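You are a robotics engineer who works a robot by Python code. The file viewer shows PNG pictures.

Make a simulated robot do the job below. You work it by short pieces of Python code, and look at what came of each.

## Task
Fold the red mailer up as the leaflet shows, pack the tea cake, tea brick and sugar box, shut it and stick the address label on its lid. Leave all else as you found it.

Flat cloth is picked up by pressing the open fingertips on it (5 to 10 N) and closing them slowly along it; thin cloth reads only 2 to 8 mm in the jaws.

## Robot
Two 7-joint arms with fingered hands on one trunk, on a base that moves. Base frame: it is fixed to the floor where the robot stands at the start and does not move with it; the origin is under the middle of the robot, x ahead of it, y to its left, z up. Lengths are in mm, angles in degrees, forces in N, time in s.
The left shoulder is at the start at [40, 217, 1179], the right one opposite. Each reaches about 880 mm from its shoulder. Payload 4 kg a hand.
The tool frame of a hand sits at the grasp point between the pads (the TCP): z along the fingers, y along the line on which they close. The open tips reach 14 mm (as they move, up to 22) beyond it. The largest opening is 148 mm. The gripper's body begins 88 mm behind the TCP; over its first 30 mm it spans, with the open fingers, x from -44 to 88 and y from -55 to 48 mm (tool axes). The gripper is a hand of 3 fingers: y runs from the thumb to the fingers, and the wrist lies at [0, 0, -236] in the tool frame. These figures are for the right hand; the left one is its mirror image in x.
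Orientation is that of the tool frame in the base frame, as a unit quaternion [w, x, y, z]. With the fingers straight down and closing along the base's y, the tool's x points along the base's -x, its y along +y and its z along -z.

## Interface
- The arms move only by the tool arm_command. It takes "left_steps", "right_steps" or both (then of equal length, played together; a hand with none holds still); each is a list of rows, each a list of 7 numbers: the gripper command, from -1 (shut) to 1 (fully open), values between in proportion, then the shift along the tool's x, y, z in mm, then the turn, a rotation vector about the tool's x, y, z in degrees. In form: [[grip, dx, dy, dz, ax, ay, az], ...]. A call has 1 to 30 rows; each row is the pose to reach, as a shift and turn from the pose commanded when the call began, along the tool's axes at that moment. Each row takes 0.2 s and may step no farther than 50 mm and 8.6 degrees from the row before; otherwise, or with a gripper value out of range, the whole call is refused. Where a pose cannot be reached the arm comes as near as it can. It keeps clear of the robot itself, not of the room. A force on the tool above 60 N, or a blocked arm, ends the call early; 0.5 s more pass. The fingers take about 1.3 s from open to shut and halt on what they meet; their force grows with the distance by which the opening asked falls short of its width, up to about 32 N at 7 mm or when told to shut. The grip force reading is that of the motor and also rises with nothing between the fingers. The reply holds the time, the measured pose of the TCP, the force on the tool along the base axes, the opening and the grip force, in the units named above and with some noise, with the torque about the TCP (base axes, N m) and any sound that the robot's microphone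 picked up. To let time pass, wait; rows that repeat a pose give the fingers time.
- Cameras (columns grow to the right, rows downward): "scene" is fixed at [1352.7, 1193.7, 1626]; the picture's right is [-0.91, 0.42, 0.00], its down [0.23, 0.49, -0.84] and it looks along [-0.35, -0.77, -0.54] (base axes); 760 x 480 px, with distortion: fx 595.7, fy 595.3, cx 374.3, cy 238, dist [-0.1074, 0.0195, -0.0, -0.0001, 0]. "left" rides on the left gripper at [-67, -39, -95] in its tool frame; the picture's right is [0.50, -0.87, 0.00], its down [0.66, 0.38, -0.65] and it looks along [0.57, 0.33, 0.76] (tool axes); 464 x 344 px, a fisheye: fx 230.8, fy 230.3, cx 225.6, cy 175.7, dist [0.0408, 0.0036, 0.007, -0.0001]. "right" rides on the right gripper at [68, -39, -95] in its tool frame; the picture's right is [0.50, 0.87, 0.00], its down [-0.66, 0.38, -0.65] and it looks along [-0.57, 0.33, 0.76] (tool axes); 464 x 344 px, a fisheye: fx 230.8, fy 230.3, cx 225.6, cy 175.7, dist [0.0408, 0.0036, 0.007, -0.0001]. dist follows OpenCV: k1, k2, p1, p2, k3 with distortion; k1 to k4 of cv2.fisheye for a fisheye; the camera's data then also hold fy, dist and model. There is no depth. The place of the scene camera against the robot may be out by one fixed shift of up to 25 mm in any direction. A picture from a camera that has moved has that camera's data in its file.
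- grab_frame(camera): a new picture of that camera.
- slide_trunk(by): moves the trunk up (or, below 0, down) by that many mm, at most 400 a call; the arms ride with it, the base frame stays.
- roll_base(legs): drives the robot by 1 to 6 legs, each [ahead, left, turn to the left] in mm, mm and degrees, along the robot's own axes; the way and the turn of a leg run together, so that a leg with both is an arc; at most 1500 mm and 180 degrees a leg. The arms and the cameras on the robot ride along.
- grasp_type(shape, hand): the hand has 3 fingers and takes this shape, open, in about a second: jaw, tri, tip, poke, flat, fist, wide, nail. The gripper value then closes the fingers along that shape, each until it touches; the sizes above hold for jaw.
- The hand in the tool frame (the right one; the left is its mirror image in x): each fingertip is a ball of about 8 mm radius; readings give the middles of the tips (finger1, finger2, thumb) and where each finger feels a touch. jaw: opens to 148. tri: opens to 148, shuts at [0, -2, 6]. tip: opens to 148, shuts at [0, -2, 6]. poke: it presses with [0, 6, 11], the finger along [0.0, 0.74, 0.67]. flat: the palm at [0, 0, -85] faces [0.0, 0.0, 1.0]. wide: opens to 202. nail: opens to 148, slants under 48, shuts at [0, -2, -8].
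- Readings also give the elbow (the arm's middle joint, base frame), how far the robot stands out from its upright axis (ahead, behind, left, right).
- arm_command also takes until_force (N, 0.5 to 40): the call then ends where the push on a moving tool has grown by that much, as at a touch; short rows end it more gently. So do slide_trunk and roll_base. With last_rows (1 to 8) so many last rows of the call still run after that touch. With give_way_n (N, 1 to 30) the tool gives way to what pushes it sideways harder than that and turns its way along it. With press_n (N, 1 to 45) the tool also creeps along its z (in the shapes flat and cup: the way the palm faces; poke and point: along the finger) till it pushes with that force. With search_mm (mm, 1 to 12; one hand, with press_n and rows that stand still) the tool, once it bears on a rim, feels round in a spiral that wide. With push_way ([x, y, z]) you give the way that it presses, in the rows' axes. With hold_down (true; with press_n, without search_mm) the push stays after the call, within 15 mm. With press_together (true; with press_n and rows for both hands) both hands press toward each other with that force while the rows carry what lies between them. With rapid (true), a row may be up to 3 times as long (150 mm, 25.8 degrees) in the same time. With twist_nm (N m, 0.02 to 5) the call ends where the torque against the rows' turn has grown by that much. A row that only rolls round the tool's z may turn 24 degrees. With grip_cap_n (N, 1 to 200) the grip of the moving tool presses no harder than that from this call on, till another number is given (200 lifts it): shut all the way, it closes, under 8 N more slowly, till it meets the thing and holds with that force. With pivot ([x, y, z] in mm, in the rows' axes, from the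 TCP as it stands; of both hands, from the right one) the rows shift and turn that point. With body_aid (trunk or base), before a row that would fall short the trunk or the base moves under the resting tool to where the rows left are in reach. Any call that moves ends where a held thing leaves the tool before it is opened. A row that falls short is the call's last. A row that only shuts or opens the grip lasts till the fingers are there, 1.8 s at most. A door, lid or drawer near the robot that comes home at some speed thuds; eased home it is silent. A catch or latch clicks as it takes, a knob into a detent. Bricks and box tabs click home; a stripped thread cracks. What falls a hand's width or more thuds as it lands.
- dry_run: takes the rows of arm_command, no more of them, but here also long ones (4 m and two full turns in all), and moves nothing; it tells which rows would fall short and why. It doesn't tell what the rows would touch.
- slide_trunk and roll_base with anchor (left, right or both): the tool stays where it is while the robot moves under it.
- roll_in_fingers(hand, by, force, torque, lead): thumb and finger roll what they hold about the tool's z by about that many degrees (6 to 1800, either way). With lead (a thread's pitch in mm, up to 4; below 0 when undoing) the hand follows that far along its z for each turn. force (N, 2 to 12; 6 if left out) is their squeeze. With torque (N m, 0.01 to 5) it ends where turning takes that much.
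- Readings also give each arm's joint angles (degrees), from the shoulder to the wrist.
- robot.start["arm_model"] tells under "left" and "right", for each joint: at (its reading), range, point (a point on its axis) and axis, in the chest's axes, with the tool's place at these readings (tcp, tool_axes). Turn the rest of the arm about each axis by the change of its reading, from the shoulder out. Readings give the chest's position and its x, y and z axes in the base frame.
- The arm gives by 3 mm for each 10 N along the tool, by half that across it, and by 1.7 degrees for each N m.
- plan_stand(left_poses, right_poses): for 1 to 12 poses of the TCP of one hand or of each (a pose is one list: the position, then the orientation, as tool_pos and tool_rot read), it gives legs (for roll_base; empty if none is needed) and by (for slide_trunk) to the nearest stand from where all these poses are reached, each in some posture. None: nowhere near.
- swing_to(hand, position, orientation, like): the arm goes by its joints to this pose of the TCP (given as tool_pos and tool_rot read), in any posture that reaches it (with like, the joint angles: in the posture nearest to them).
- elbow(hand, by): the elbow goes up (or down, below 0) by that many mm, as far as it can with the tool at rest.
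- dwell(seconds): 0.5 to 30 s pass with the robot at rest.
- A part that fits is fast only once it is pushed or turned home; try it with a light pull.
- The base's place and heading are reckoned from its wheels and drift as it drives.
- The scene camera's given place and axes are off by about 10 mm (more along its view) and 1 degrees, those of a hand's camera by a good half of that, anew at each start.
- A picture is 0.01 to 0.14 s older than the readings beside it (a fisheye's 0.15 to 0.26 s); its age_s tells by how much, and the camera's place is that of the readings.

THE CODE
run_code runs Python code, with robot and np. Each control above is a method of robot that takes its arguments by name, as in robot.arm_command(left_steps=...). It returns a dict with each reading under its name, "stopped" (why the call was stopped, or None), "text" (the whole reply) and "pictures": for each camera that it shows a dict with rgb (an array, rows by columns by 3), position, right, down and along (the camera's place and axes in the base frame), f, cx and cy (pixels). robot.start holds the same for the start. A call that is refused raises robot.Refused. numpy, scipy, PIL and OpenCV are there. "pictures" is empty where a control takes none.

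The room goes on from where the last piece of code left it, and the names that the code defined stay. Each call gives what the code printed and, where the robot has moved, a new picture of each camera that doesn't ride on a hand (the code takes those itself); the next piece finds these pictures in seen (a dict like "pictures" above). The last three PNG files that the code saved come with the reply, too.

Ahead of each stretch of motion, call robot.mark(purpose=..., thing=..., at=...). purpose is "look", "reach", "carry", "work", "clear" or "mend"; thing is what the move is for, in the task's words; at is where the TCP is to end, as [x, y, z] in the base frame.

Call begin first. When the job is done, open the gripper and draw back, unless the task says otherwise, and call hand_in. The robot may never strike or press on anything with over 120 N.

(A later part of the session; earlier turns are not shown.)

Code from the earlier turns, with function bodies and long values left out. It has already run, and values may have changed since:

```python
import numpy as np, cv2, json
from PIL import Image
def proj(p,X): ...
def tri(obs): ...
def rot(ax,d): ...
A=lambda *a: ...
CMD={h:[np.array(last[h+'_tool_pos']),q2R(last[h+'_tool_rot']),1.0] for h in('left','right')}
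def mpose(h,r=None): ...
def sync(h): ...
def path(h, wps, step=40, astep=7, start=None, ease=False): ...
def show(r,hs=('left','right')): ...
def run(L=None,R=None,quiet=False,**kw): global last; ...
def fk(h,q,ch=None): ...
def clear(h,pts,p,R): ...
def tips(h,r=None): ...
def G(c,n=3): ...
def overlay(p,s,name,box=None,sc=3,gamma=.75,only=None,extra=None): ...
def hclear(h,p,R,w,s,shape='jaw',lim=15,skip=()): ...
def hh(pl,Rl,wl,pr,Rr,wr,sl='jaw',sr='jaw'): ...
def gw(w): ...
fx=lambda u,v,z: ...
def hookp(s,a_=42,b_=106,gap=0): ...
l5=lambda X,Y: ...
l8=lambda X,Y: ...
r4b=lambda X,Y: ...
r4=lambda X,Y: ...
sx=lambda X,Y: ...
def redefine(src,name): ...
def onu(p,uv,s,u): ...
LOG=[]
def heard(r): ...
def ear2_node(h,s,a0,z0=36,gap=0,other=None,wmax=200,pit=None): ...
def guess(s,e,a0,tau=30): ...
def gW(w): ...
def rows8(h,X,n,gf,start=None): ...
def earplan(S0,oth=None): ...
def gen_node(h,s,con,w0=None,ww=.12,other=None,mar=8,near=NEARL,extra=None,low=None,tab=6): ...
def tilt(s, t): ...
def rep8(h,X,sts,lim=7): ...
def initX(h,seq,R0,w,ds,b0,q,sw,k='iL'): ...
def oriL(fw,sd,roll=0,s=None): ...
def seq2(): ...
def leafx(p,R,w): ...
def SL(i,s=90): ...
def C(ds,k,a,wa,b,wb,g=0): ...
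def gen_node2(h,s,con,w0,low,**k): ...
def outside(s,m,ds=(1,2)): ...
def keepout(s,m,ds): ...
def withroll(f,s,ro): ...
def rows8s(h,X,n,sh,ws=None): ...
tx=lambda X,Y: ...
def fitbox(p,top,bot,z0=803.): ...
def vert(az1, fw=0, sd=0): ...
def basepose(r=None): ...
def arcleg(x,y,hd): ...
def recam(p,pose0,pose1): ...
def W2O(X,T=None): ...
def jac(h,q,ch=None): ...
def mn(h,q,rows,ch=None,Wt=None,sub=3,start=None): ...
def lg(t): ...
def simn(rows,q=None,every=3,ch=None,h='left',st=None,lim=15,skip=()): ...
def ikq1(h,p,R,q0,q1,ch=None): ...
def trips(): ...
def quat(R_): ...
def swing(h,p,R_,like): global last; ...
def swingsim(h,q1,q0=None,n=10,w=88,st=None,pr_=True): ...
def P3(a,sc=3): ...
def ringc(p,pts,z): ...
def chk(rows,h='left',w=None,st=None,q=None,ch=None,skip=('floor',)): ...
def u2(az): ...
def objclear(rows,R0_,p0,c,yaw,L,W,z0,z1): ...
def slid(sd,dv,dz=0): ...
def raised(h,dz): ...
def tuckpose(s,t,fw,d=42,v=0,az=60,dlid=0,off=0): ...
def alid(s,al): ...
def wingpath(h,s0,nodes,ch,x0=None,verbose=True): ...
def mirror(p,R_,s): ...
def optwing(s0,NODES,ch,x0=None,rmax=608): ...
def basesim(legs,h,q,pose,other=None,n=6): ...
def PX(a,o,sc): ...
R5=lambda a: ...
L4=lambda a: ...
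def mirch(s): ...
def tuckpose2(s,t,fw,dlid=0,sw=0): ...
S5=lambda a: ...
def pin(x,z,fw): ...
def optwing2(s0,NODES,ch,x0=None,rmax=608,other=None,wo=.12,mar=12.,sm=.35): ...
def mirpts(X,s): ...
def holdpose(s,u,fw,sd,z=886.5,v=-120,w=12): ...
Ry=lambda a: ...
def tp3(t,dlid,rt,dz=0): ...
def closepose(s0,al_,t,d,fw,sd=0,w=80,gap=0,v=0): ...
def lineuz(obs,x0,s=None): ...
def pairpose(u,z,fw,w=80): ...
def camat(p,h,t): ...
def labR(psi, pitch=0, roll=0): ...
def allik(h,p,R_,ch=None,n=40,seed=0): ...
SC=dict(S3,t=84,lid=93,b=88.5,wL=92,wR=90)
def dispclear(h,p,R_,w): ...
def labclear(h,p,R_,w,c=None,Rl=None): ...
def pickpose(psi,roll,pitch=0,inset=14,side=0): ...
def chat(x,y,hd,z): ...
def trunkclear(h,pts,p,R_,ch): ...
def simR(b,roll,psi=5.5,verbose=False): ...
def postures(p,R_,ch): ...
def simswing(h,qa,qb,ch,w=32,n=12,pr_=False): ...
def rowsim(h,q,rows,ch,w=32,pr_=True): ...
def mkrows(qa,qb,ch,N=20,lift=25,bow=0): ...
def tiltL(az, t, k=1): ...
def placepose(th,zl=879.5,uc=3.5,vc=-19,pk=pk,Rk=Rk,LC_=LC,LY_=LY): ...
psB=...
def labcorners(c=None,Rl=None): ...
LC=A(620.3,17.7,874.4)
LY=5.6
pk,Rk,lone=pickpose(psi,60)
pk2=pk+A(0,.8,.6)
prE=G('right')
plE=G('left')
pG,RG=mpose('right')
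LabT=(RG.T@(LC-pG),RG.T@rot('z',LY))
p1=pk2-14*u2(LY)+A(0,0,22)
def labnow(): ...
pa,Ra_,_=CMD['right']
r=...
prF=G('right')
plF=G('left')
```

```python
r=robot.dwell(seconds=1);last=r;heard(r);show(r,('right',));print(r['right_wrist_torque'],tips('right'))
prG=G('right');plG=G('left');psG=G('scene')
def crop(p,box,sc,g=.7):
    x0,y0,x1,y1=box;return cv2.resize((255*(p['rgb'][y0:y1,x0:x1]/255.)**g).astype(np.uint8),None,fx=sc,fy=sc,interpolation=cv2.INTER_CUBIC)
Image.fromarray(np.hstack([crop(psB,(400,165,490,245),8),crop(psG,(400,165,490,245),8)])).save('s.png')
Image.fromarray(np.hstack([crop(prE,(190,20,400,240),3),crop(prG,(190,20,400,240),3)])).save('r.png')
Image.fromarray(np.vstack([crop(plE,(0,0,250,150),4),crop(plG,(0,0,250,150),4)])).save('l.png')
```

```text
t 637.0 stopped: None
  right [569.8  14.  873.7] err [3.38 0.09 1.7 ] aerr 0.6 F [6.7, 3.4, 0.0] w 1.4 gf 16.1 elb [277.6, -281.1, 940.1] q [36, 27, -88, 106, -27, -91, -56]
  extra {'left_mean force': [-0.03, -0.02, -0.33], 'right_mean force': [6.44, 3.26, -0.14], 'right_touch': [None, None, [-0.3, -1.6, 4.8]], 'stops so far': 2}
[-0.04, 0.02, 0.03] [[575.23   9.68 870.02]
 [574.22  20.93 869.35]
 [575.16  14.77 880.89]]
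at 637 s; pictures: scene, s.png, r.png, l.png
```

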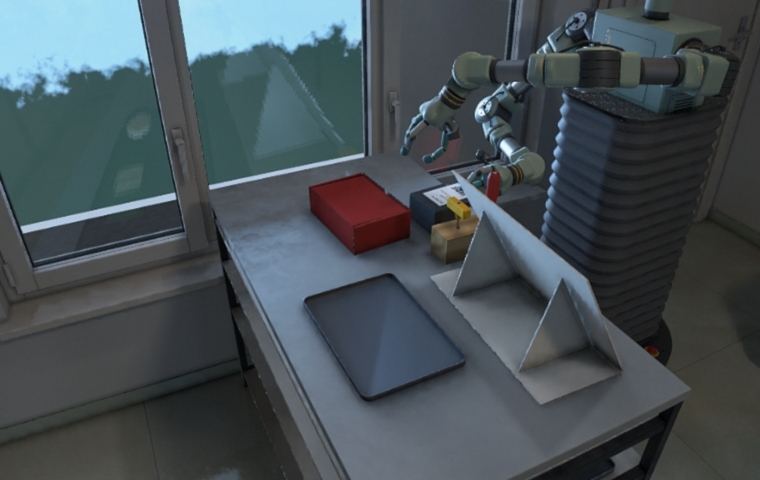

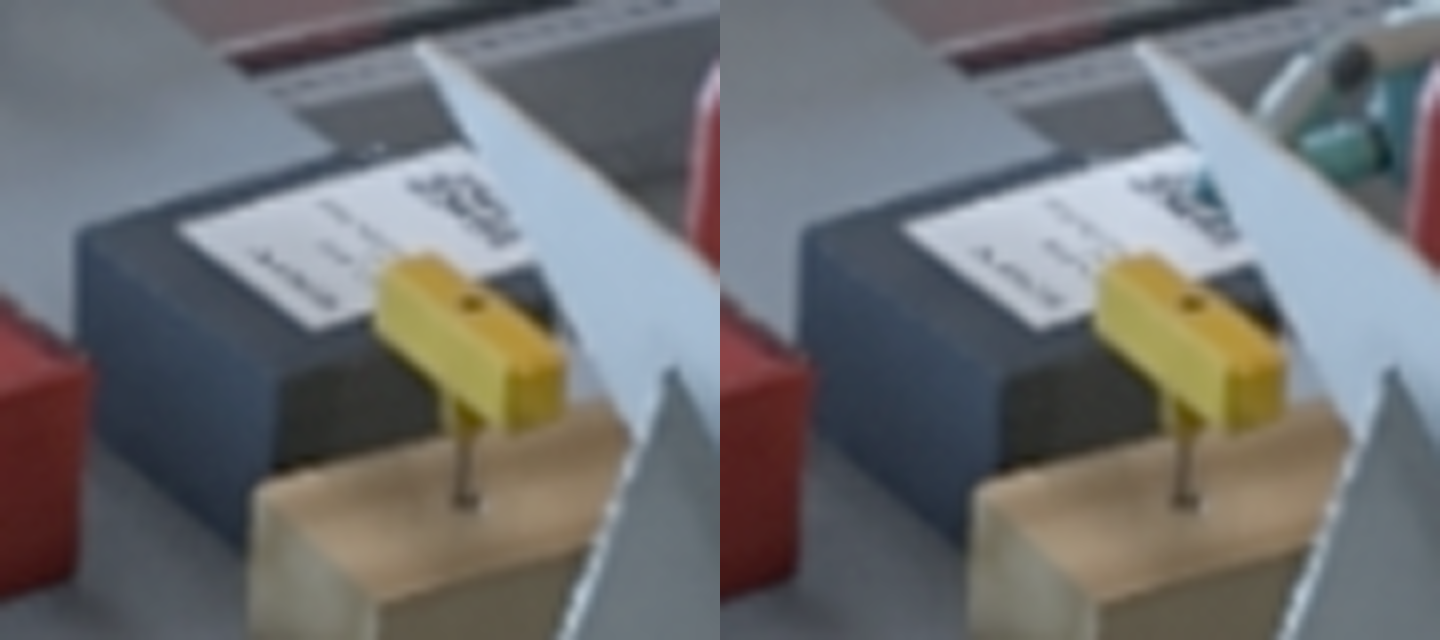

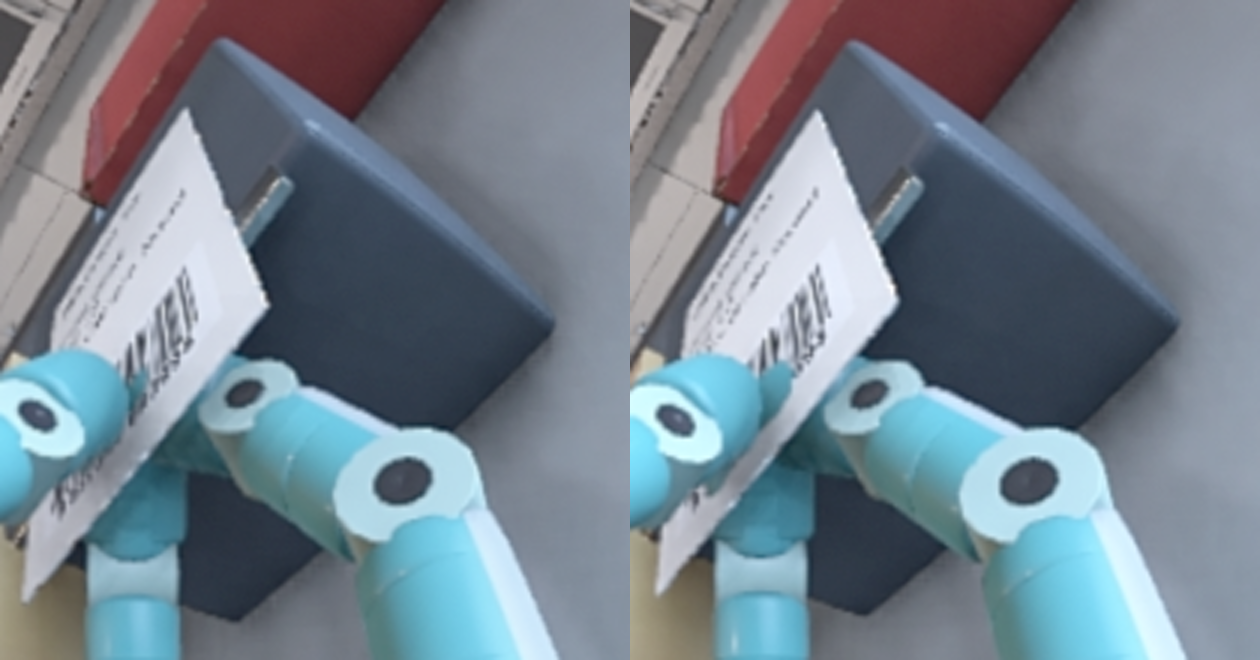

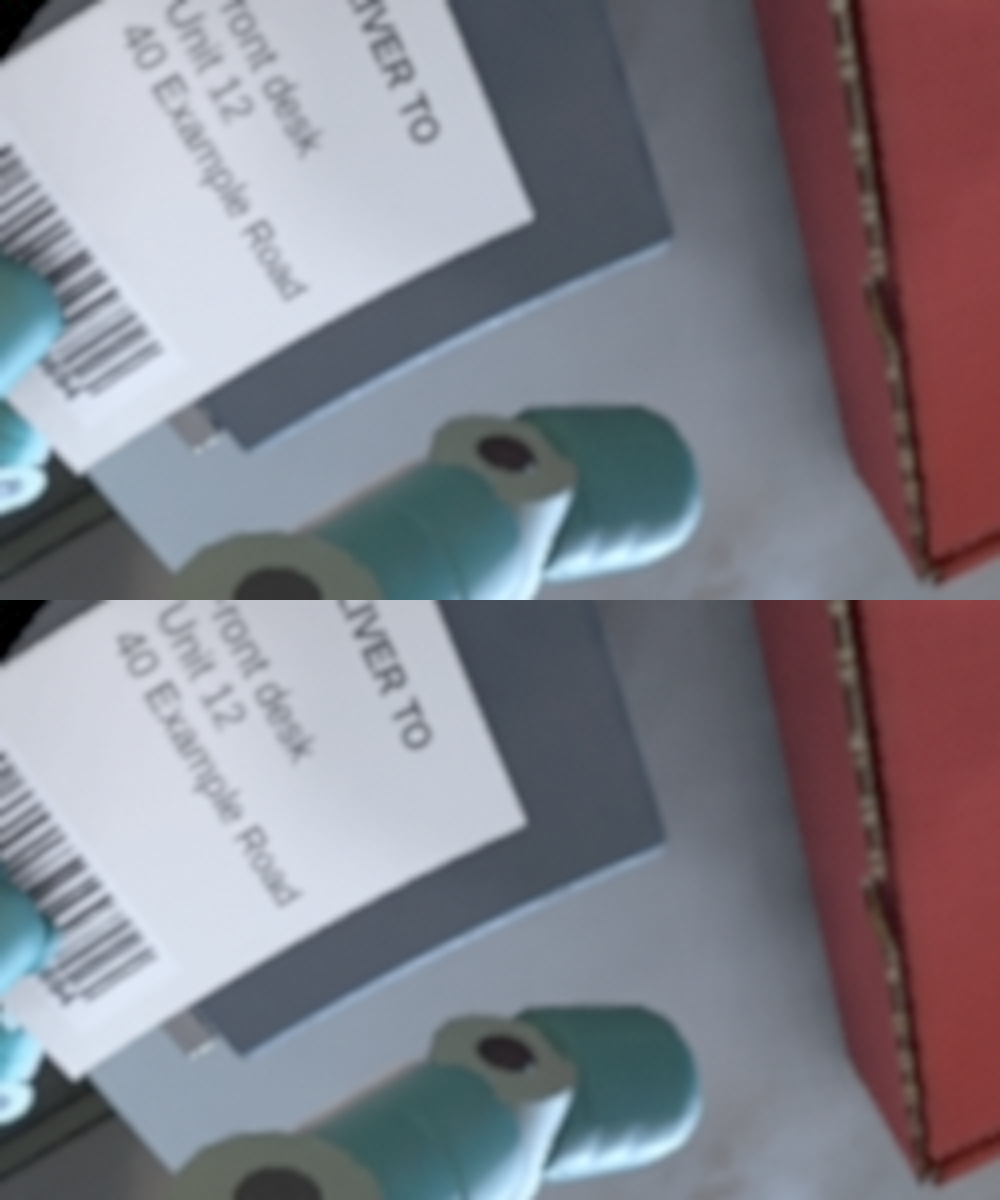

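```python
t=last['text'];print(t[t.find('right_tool_pos'):])
prG=G('right',6)
Image.fromarray(np.hstack([crop(prE,(185,110,290,215),7,1),crop(prG,(185,110,290,215),7,1)])).save('r.png')
for e in LOG[-5:]:
    rr=e if isinstance(e,dict) else e[-1]
    try: print(rr['clock'],rr['right_fingertips'],rr.get('right_touch'),rr['right_width'],rr['right_gripper_force'],rr['right_wrist_force'],rr['right_wrist_torque'])
    except Exception as ex: print(type(e),ex)
```

```text
right_tool_pos: [569.8, 14.0, 873.7]
right_tool_rot: [-0.526, 0.53, -0.469, 0.471]
right_wrist_force: [6.7, 3.4, 0.0]
right_mean force: [6.44, 3.26, -0.14]
right_wrist_torque: [-0.04, 0.02, 0.03]
right_width: 1.4
right_gripper_force: 16.1
right_shape: jaw
right_fingertips: [[4.9, 3.7, 4.9], [-6.4, 4.3, 5.2], [-0.1, -7.2, 5.4]]
right_touch: [-, -, [-0.3, -1.6, 4.8]]
right_joint angles: [36.5, 27.1, -87.7, 105.9, -27.3, -90.6, -55.6]
right_elbow: [277.6, -281.1, 940.1]
trunk travel left (down, up): [-380.0, 126.0]
robot x, y, heading: [31.4, 72.3, 1.0]
stands out: [720.0, 276.0, 277.0, 416.0]
chest position: [35.3, 69.2, 1208.3]
chest axes: [[0.9998, 0.0201, -0.0057], [-0.0201, 0.9998, 0.0003], [0.0057, -0.0001, 1.0]]
stops so far: 2
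630.9 [[19.5, 10.0, 5.3], [-18.6, 10.8, 5.7], [0.6, -21.4, 6.0]] None 27.2 0.1 [0.0, 0.4, 0.2] [0.01, -0.02, 0.02]
633.6 [[5.4, 5.5, 6.3], [-5.8, 4.8, 4.7], [0.1, -7.3, 4.3]] [[2.8, 1.8, 10.0], [-4.8, 2.3, 10.3], [0.8, -3.9, 4.8]] 2.6 9.0 [1.0, -0.4, -0.8] [-0.01, 0.12, 0.07]
634.9 [[5.2, 8.1, 5.6], [-5.8, 8.1, 5.9], [-0.2, -5.7, 3.7]] [[2.4, 5.1, 10.6], [-3.6, 5.3, 10.5], [0.2, 0.4, 4.2]] 2.2 9.8 [-0.2, -0.5, -5.2] [0.02, 0.11, 0.0]
636.0 [[4.1, 6.4, 4.8], [-6.1, 6.4, 6.8], [-0.1, -7.2, 5.4]] [None, None, [-0.4, -1.9, 5.3]] 1.8 15.9 [6.4, 2.4, 1.0] [-0.02, 0.13, -0.02]
637.0 [[4.9, 3.7, 4.9], [-6.4, 4.3, 5.2], [-0.1, -7.2, 5.4]] [None, None, [-0.3, -1.6, 4.8]] 1.4 16.1 [6.7, 3.4, 0.0] [-0.04, 0.02, 0.03]
at 637 s; pictures: r.png
```

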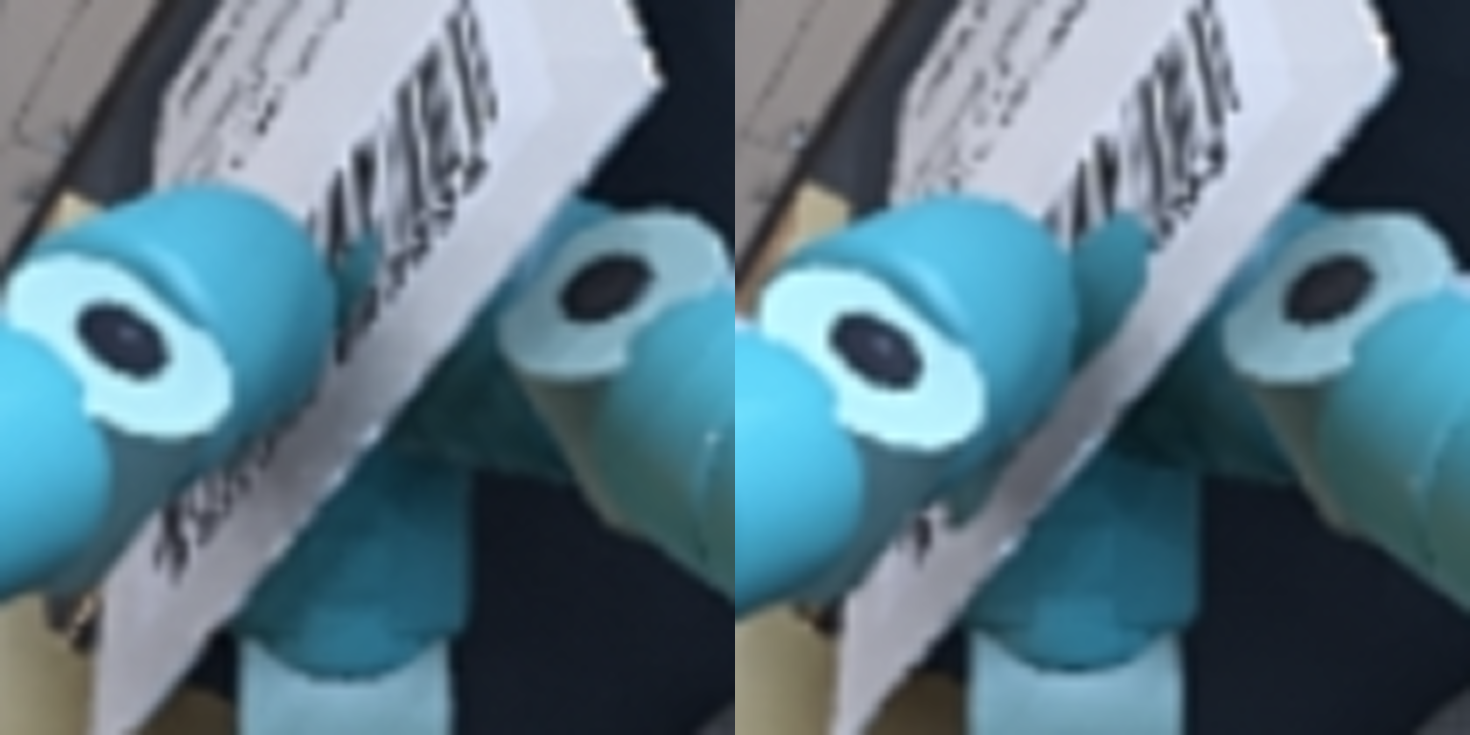

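```python
pa,Ra_,_=CMD['right']
r=run(R=path('right',[(pa-7*u2(LY),Ra_,-1,3)]),until_force=7)
print(last['right_fingertips'],r['right_wrist_torque'])
prH=G('right');plH=G('left')
Image.fromarray(np.hstack([crop(prG,(150,20,400,240),3),crop(prH,(150,20,400,240),3)])).save('r.png')
Image.fromarray(np.vstack([crop(plG,(0,0,250,150),4),crop(plH,(0,0,250,150),4)])).save('l.png')
```

```text
t 638.3 stopped: None
  right [558.8  11.3 873.5] err [-0.66 -1.93  1.5 ] aerr 0.5 F [-2.8, -1.0, 0.5] w 1.3 gf 15.7 elb [274.7, -284.9, 935.6] q [36, 28, -88, 107, -28, -92, -56]
  extra {'right_touch': [None, None, [-0.4, -1.9, 5.3]], "right joints allow a turn about the tool's z of": [170.0, -190.0], 'stops so far': 2}
[[4.9, 3.7, 4.9], [-5.5, 4.4, 5.2], [-0.1, -7.2, 5.4]] [-0.03, 0.01, -0.03]
at 638 s; pictures: scene, r.png, l.png
```

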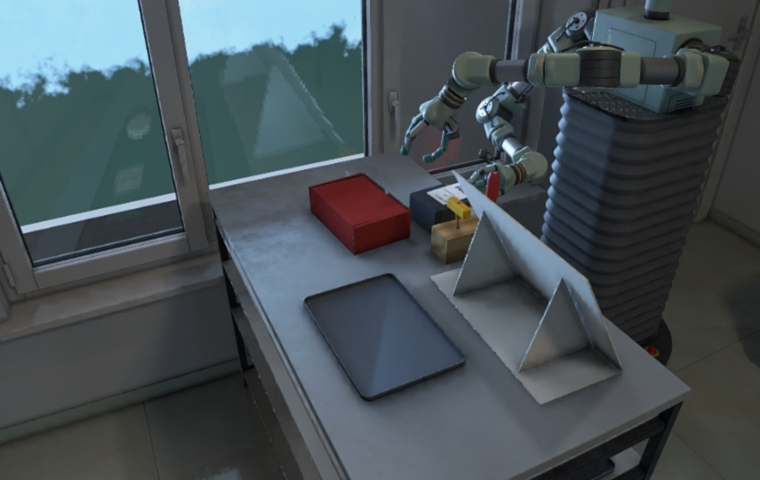

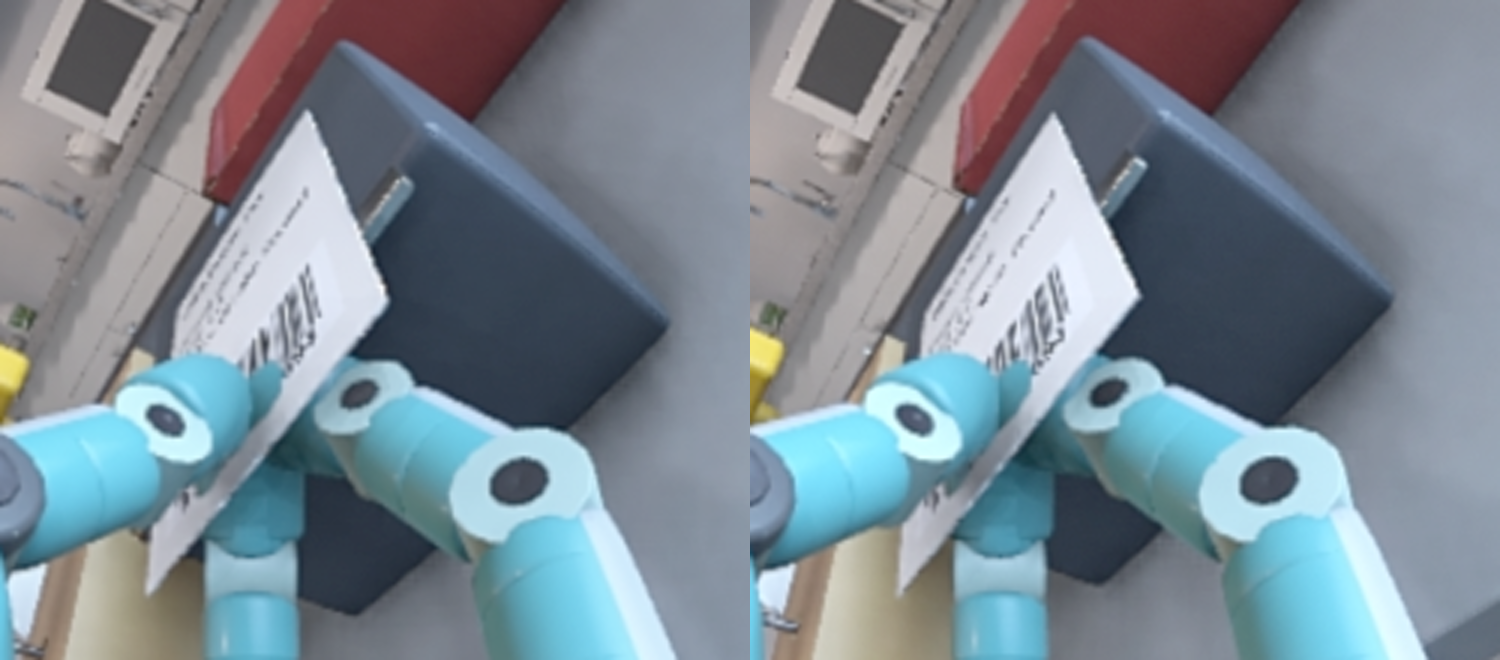

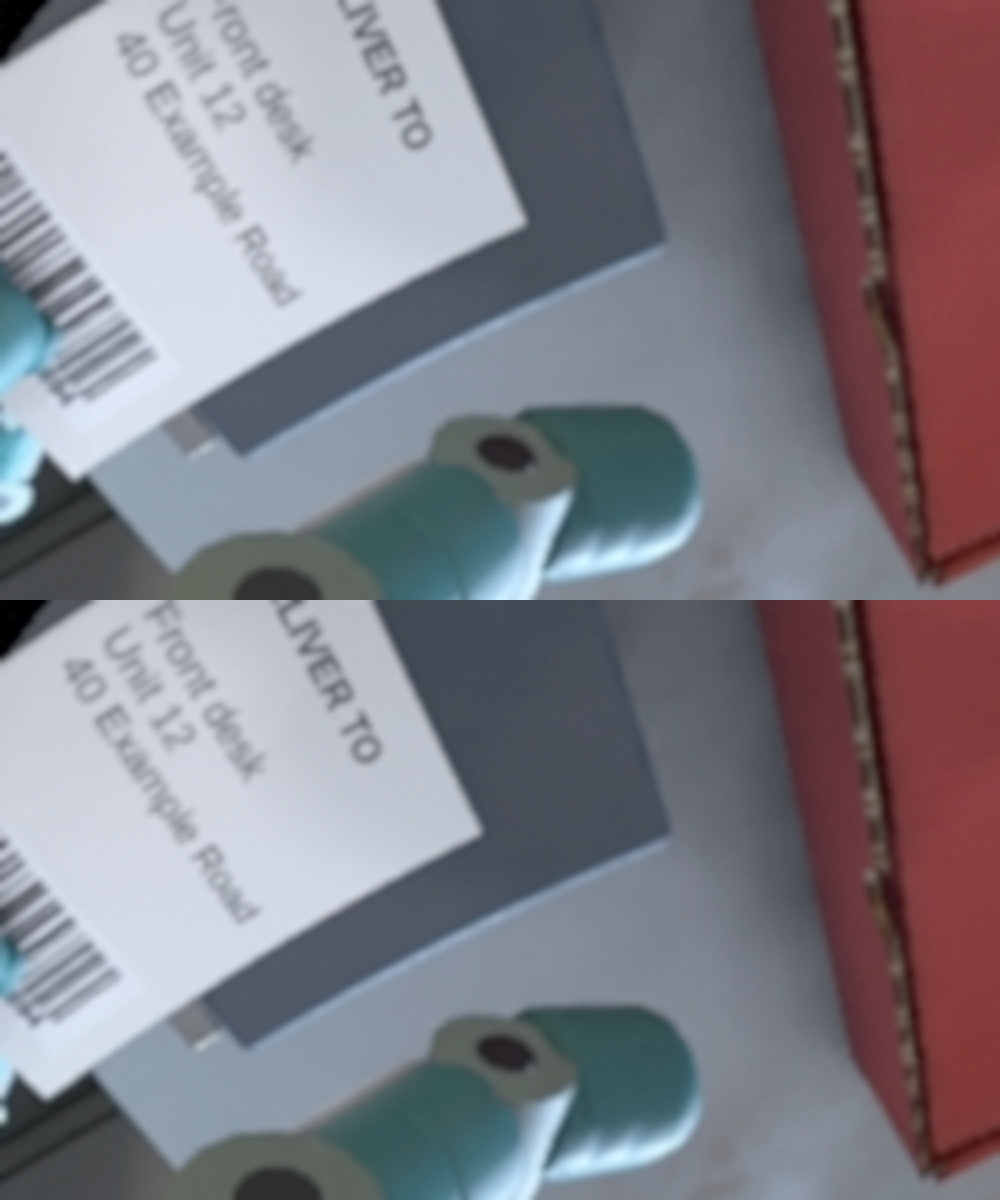

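```python
robot.mark(purpose='carry',thing='address label',at=placepose(16)[0].tolist())
pa,Ra_,_=CMD['right']
r=run(R=path('right',[(pa-8*u2(LY)+A(0,0,8),Ra_,-1,2),(pa-10*u2(LY)+A(0,0,28),Ra_,-1,2)]),until_force=9)
print(last['right_fingertips'],r['right_wrist_torque'])
prH=G('right');plH=G('left')
overlay(prH,SC,'r.png',box=(100,20,364,260),sc=4,only=['f'],extra=labcorners(*labnow()))
overlay(plH,SC,'l.png',box=(0,0,232,172),sc=4,only=['f'],extra=labcorners(*labnow()))
```

```text
t 640.5 stopped: None
  right [551.   11.  900.9] err [ 1.5  -1.25  0.9 ] aerr 0.5 F [0.0, -0.1, -0.5] w 1.3 gf 16.5 elb [272.7, -290.4, 940.9] q [36, 28, -86, 113, -25, -94, -60]
  extra {'right_touch': [None, None, [-0.6, -2.2, 5.0]], "right joints allow a turn about the tool's z of": [170.0, -190.0], 'stops so far': 2}
[[4.9, 3.7, 4.9], [-5.5, 4.4, 5.2], [-0.1, -7.2, 5.4]] [-0.04, 0.02, -0.01]
at 641 s; pictures: scene, r.png, l.png
```

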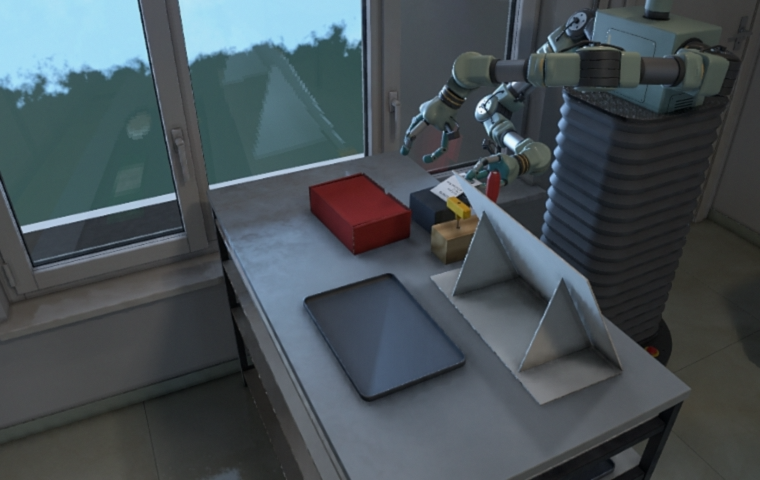

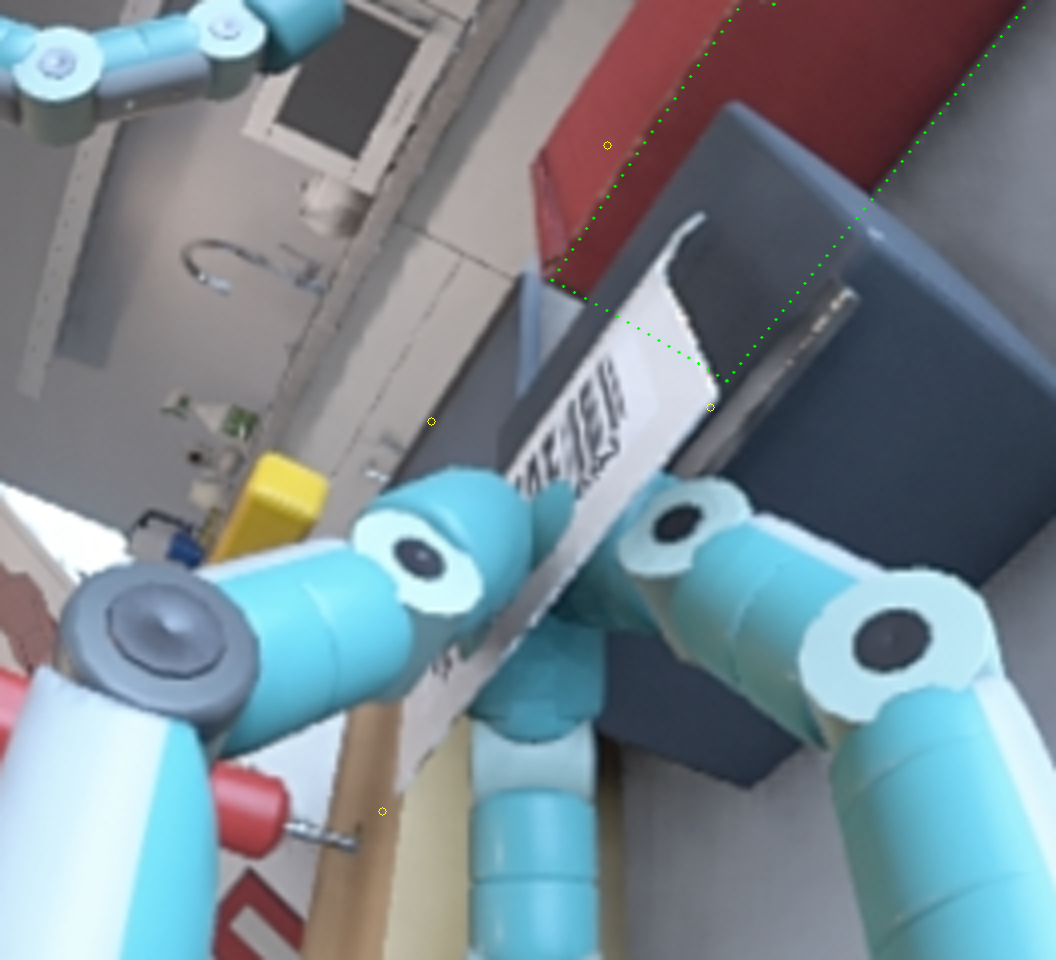

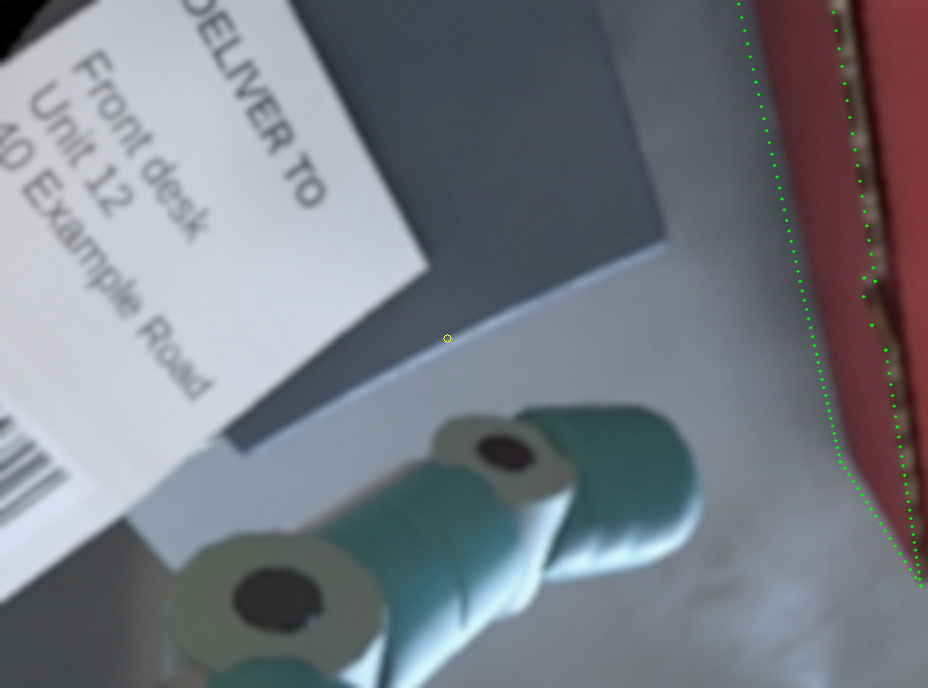

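```python
print(tri([(plH,PX((428,267),(0,0),4)),(prH,PX((703,215),(100,20),4))]))
pa,Ra_,_=CMD['right'];pb=pa+A(4,-6,45)
print(hh(*mpose('left'),60,pb,Ra_,2))
r=run(R=path('right',[(pb,Ra_,-1,3),(pb,Ra_,-1)]),until_force=9)
prI=G('right');plI=G('left');psI=G('scene')
overlay(prI,SC,'r.png',box=(100,20,364,260),sc=4,only=['f'],extra=labcorners(*labnow()))
Image.fromarray(crop(plI,(0,0,232,230),4)).save('l.png')
Image.fromarray(crop(psI,(400,125,520,225),9)).save('s.png')
```

```text
(array([657.5 , -16.43, 877.69]), [array([0.5, 0.6]), array([-0.1,  0.7])])
(79, 'f1.0', 'tip2')
t 643.0 stopped: None
  right [552.2   5.4 944. ] err [-1.3  -0.85 -1.  ] aerr 0.5 F [-0.9, -0.1, 0.7] w 1.3 gf 16.1 elb [285.3, -299.5, 951.0] q [38, 30, -84, 121, -19, -97, -65]
  extra {'right_touch': [None, None, [0.2, -1.9, 5.1]], "right joints allow a turn about the tool's z of": [190.0, -200.0], 'stops so far': 2}
at 643 s; pictures: scene, r.png, l.png, s.png
```

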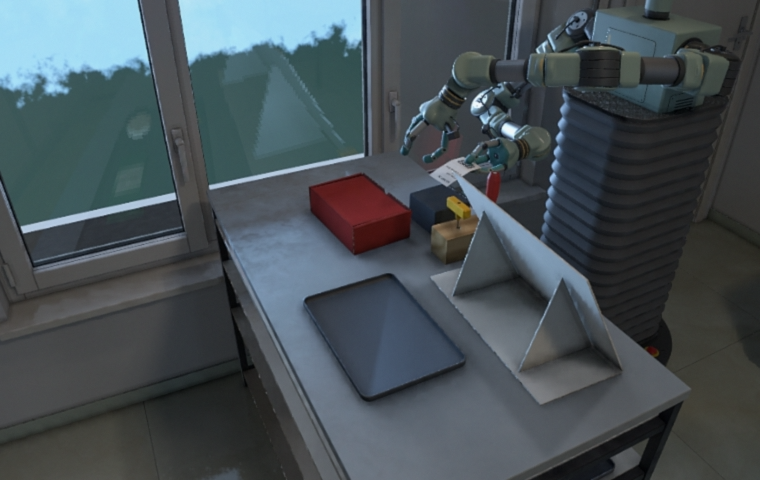

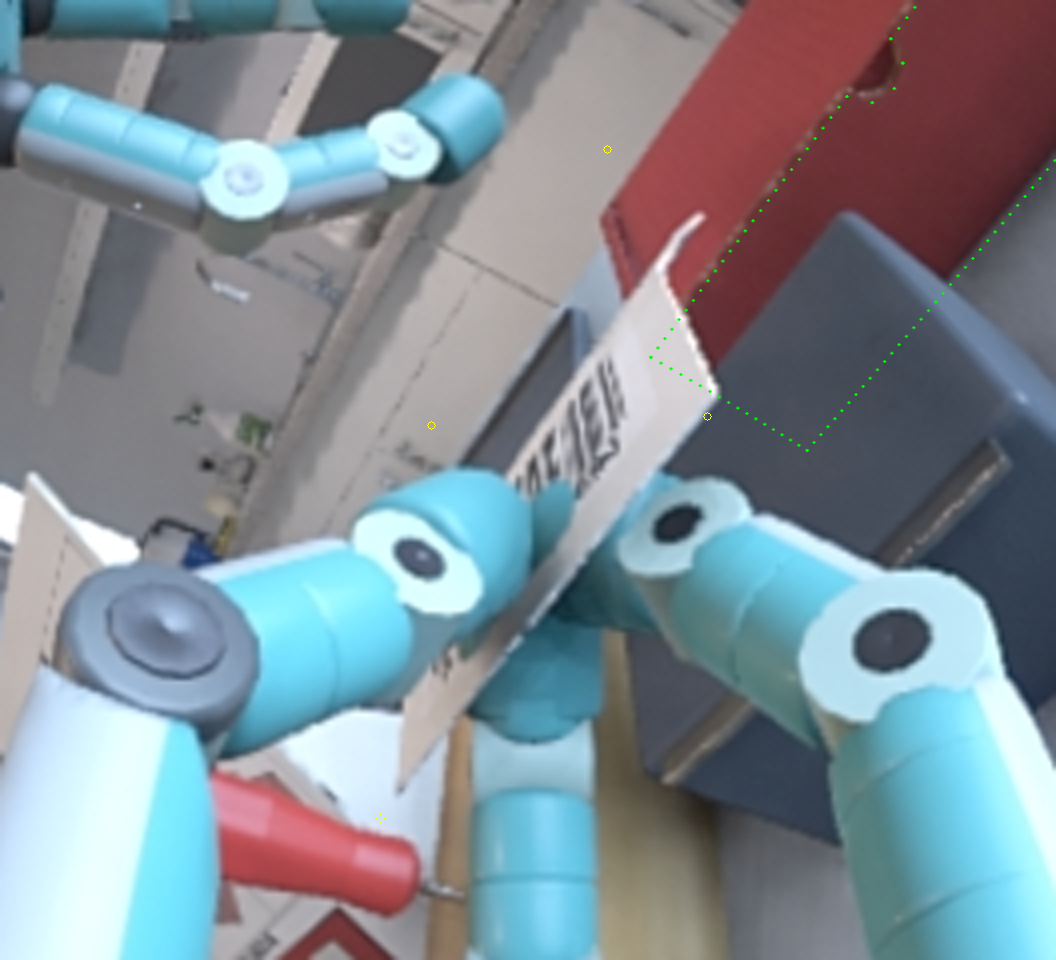

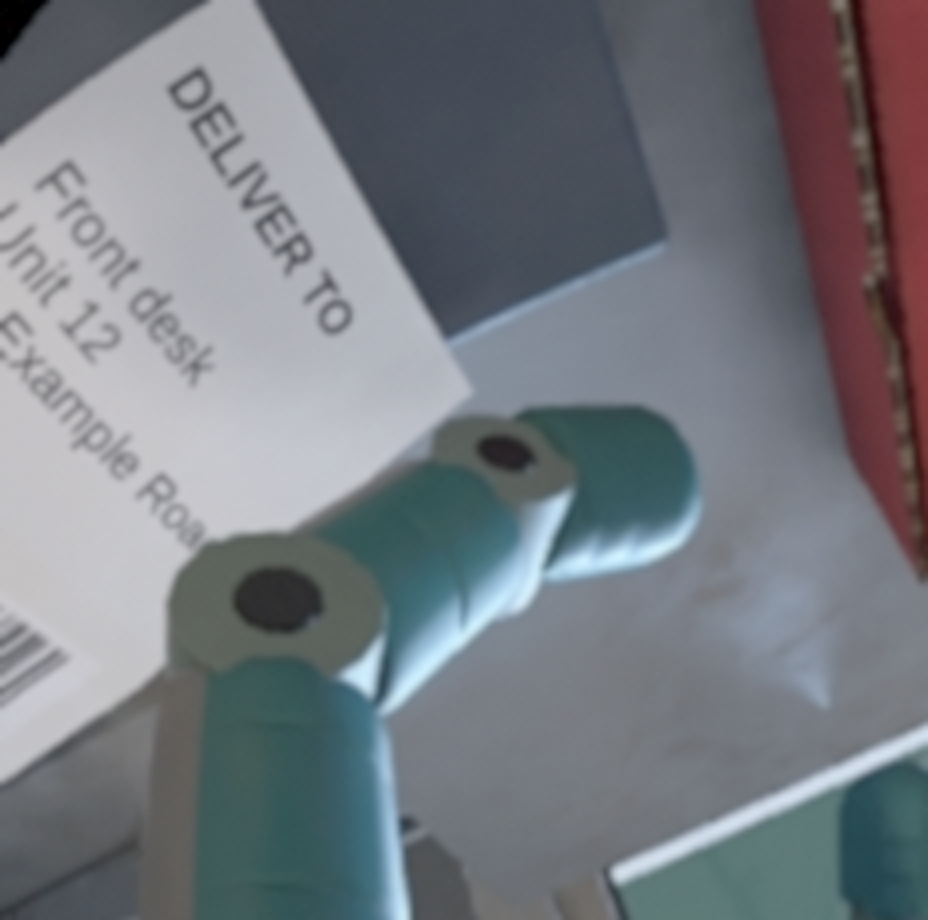

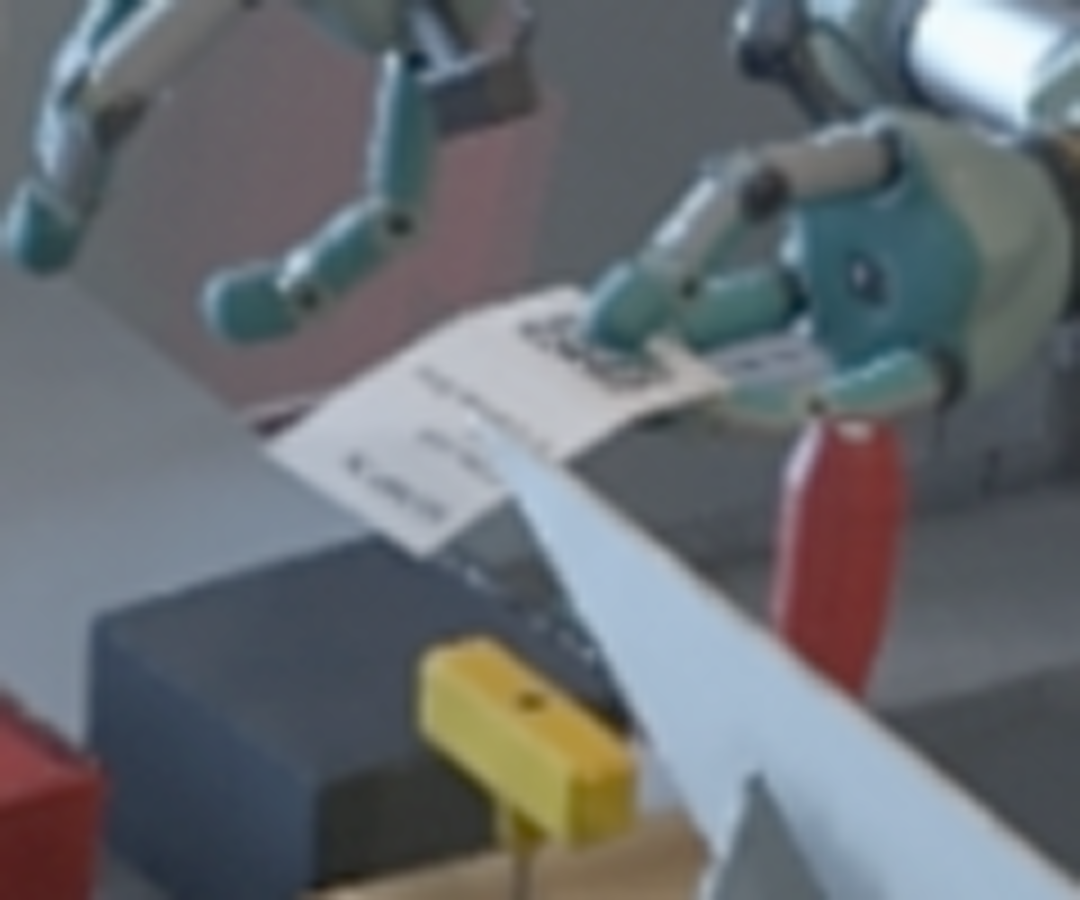

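```python
from scipy.optimize import least_squares
Ls=115/3
def labpts(c0,R1,a1,a2):
    # c0: middle of the near edge, R1: first strip's frame (x along, z up)
    d=[R1@rot('y',a)@A(1,0,0) for a in(0,a1,a1+a2)];m=[c0,c0+Ls*d[0],c0+Ls*(d[0]+d[1]),c0+Ls*(d[0]+d[1]+d[2])]
    o={}
    for i,x in enumerate(m): o['R%d'%i]=x-39*R1[:,1];o['L%d'%i]=x+39*R1[:,1];o['M%d'%i]=x
    return o
obs=[(prI,'R0',PX((719,394),(100,20),4),1),(prI,'R1',PX((658,268),(100,20),4),.7),(prI,'R3',PX((703,215),(100,20),4),1),(prI,'L0',PX((400,791),(100,20),4),1),
     (plI,'R3',PX((472,392),(0,0),4),.7),(psI,'R3',PX((266,450),(400,125),9),1),(psI,'L3',PX((423,556),(400,125),9),1),(psI,'R0',PX((580,287),(400,125),9),.5),(psI,'L0',PX((735,385),(400,125),9),.5)]
def res(x):
    o=labpts(x[:3],rot('z',x[3])@rot('y',x[4])@rot('x',x[5]),x[6],x[7])
    return np.concatenate([(proj(p,o[k])[0]-uv)*w for p,k,uv,w in obs]+[[.3*(x[6]/4-x[7]),.3*x[4],.3*x[5]]])
s=least_squares(res,[545,5,945,5.6,0,0,16,4]);print(s.x,s.fun.round(1))
x=s.x;pG,RG=mpose('right');R1=rot('z',x[3])@rot('y',x[4])@rot('x',x[5]);LabH=dict(c=RG.T@(x[:3]-pG),R=RG.T@R1,a1=x[6],a2=x[7]);print(LabH)
print({k:v.round(1) for k,v in labpts(x[:3],R1,x[6],x[7]).items() if k[0]=='M'})
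bb=(234,22,1.6,1208);c_=chat(*bb)
for h in('left','right'):
    p,R_,pts=fk(h,np.array(last[h+'_joint angles']),c_);print(h,p.round(),pts[3].round(),clear(h,pts,p,R_),hclear(h,p,R_,30,SC,lim=50))
print(arcleg(234,22,1.6))
```

```text
[545.87   3.25 944.51   6.69  -2.28   0.2   19.02   5.21] [ 0.2 -0.1 -0.1 -0.2  0.3  0.6 -0.9  1.3  1.5  0.8 -1.3  0.6 -0.6  0.8 -0.9  0.4 -0.   0.5 -0.1 -0.7  0.1]
{'c': array([ 1.41, -0.48, -6.54]), 'R': array([[-0.  , -1.  ,  0.01],
       [-0.04, -0.01, -1.  ],
       [ 1.  , -0.  , -0.04]]), 'a1': np.float64(19.02481515888603), 'a2': np.float64(5.2137104223787)}
{'M0': array([545.9,   3.2, 944.5]), 'M1': array([583.9,   7.7, 946. ]), 'M2': array([620.4,  12. , 935. ]), 'M3': array([655.7,  16.2, 920.7])}
left [ 904.  -69. 1008.] [ 633.  219. 1253.] {'sd': 190, 'T': 218, 'leaf': 135, 'disp': 214, 'ymin': -91} {}
right [758. -38. 949.] [ 495. -346.  952.] {'sd': 157, 'T': 113, 'leaf': 217, 'disp': 21, 'ymin': -415} {'f': (46, 'f1.1'), 'lid': (48, 'f0.1'), 't': (49, 'f0.1')}
[205.43617760025822, -50.99721985554659, 0.45400802453430367]
at 643 s; pictures: none, as the robot has not moved
```

```python
r=robot.roll_base(legs=[arcleg(234,22,1.6)]);last=r;heard(r);sync('left');sync('right');show(r);print(basepose())
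prJ=G('right');plJ=G('left');psJ=G('scene')
def labH(p=None,R_=None,a1=None,a2=None):
    if p is None: p,R_=mpose('right')
    return labpts(p+R_@LabH['c'],R_@LabH['R'],LabH['a1'] if a1 is None else a1,LabH['a2'] if a2 is None else a2)
ex=np.array([v for k,v in labH().items() if k[0]!='M'])
overlay(prJ,SC,'r.png',box=(100,0,400,240),sc=4,only=['f','lid','rR','rL'],extra=ex)
overlay(plJ,SC,'l.png',box=(0,0,300,230),sc=4,only=['f','lid','rR','rL'],extra=ex)
overlay(psJ,SC,'s.png',box=(295,140,435,260),sc=8,only=['f','lid','rR','rL','sL','b'],extra=ex)
```

```text
t 645.7 stopped: None
  left [ 897.8  -72.3 1001.6] err [0. 0. 0.] aerr 0.0 F [1.3, 0.2, 0.0] w 59.9 gf 0.1 elb [624.6, 218.7, 1252.9] q [98, 0, -107, 63, -107, 59, 75]
  right [750.1 -40.  944.8] err [0. 0. 0.] aerr 0.0 F [-0.1, -0.3, 0.2] w 1.3 gf 16.0 elb [482.0, -346.0, 953.6] q [38, 30, -84, 121, -19, -97, -65]
  extra {'right_touch': [None, None, [0.0, -1.6, 5.4]], 'stops so far': 2}
(array([ 225.3 ,   21.85, 1208.2 ]), np.float64(1.2261877229048863))
at 646 s; pictures: scene, r.png, l.png, s.png
```

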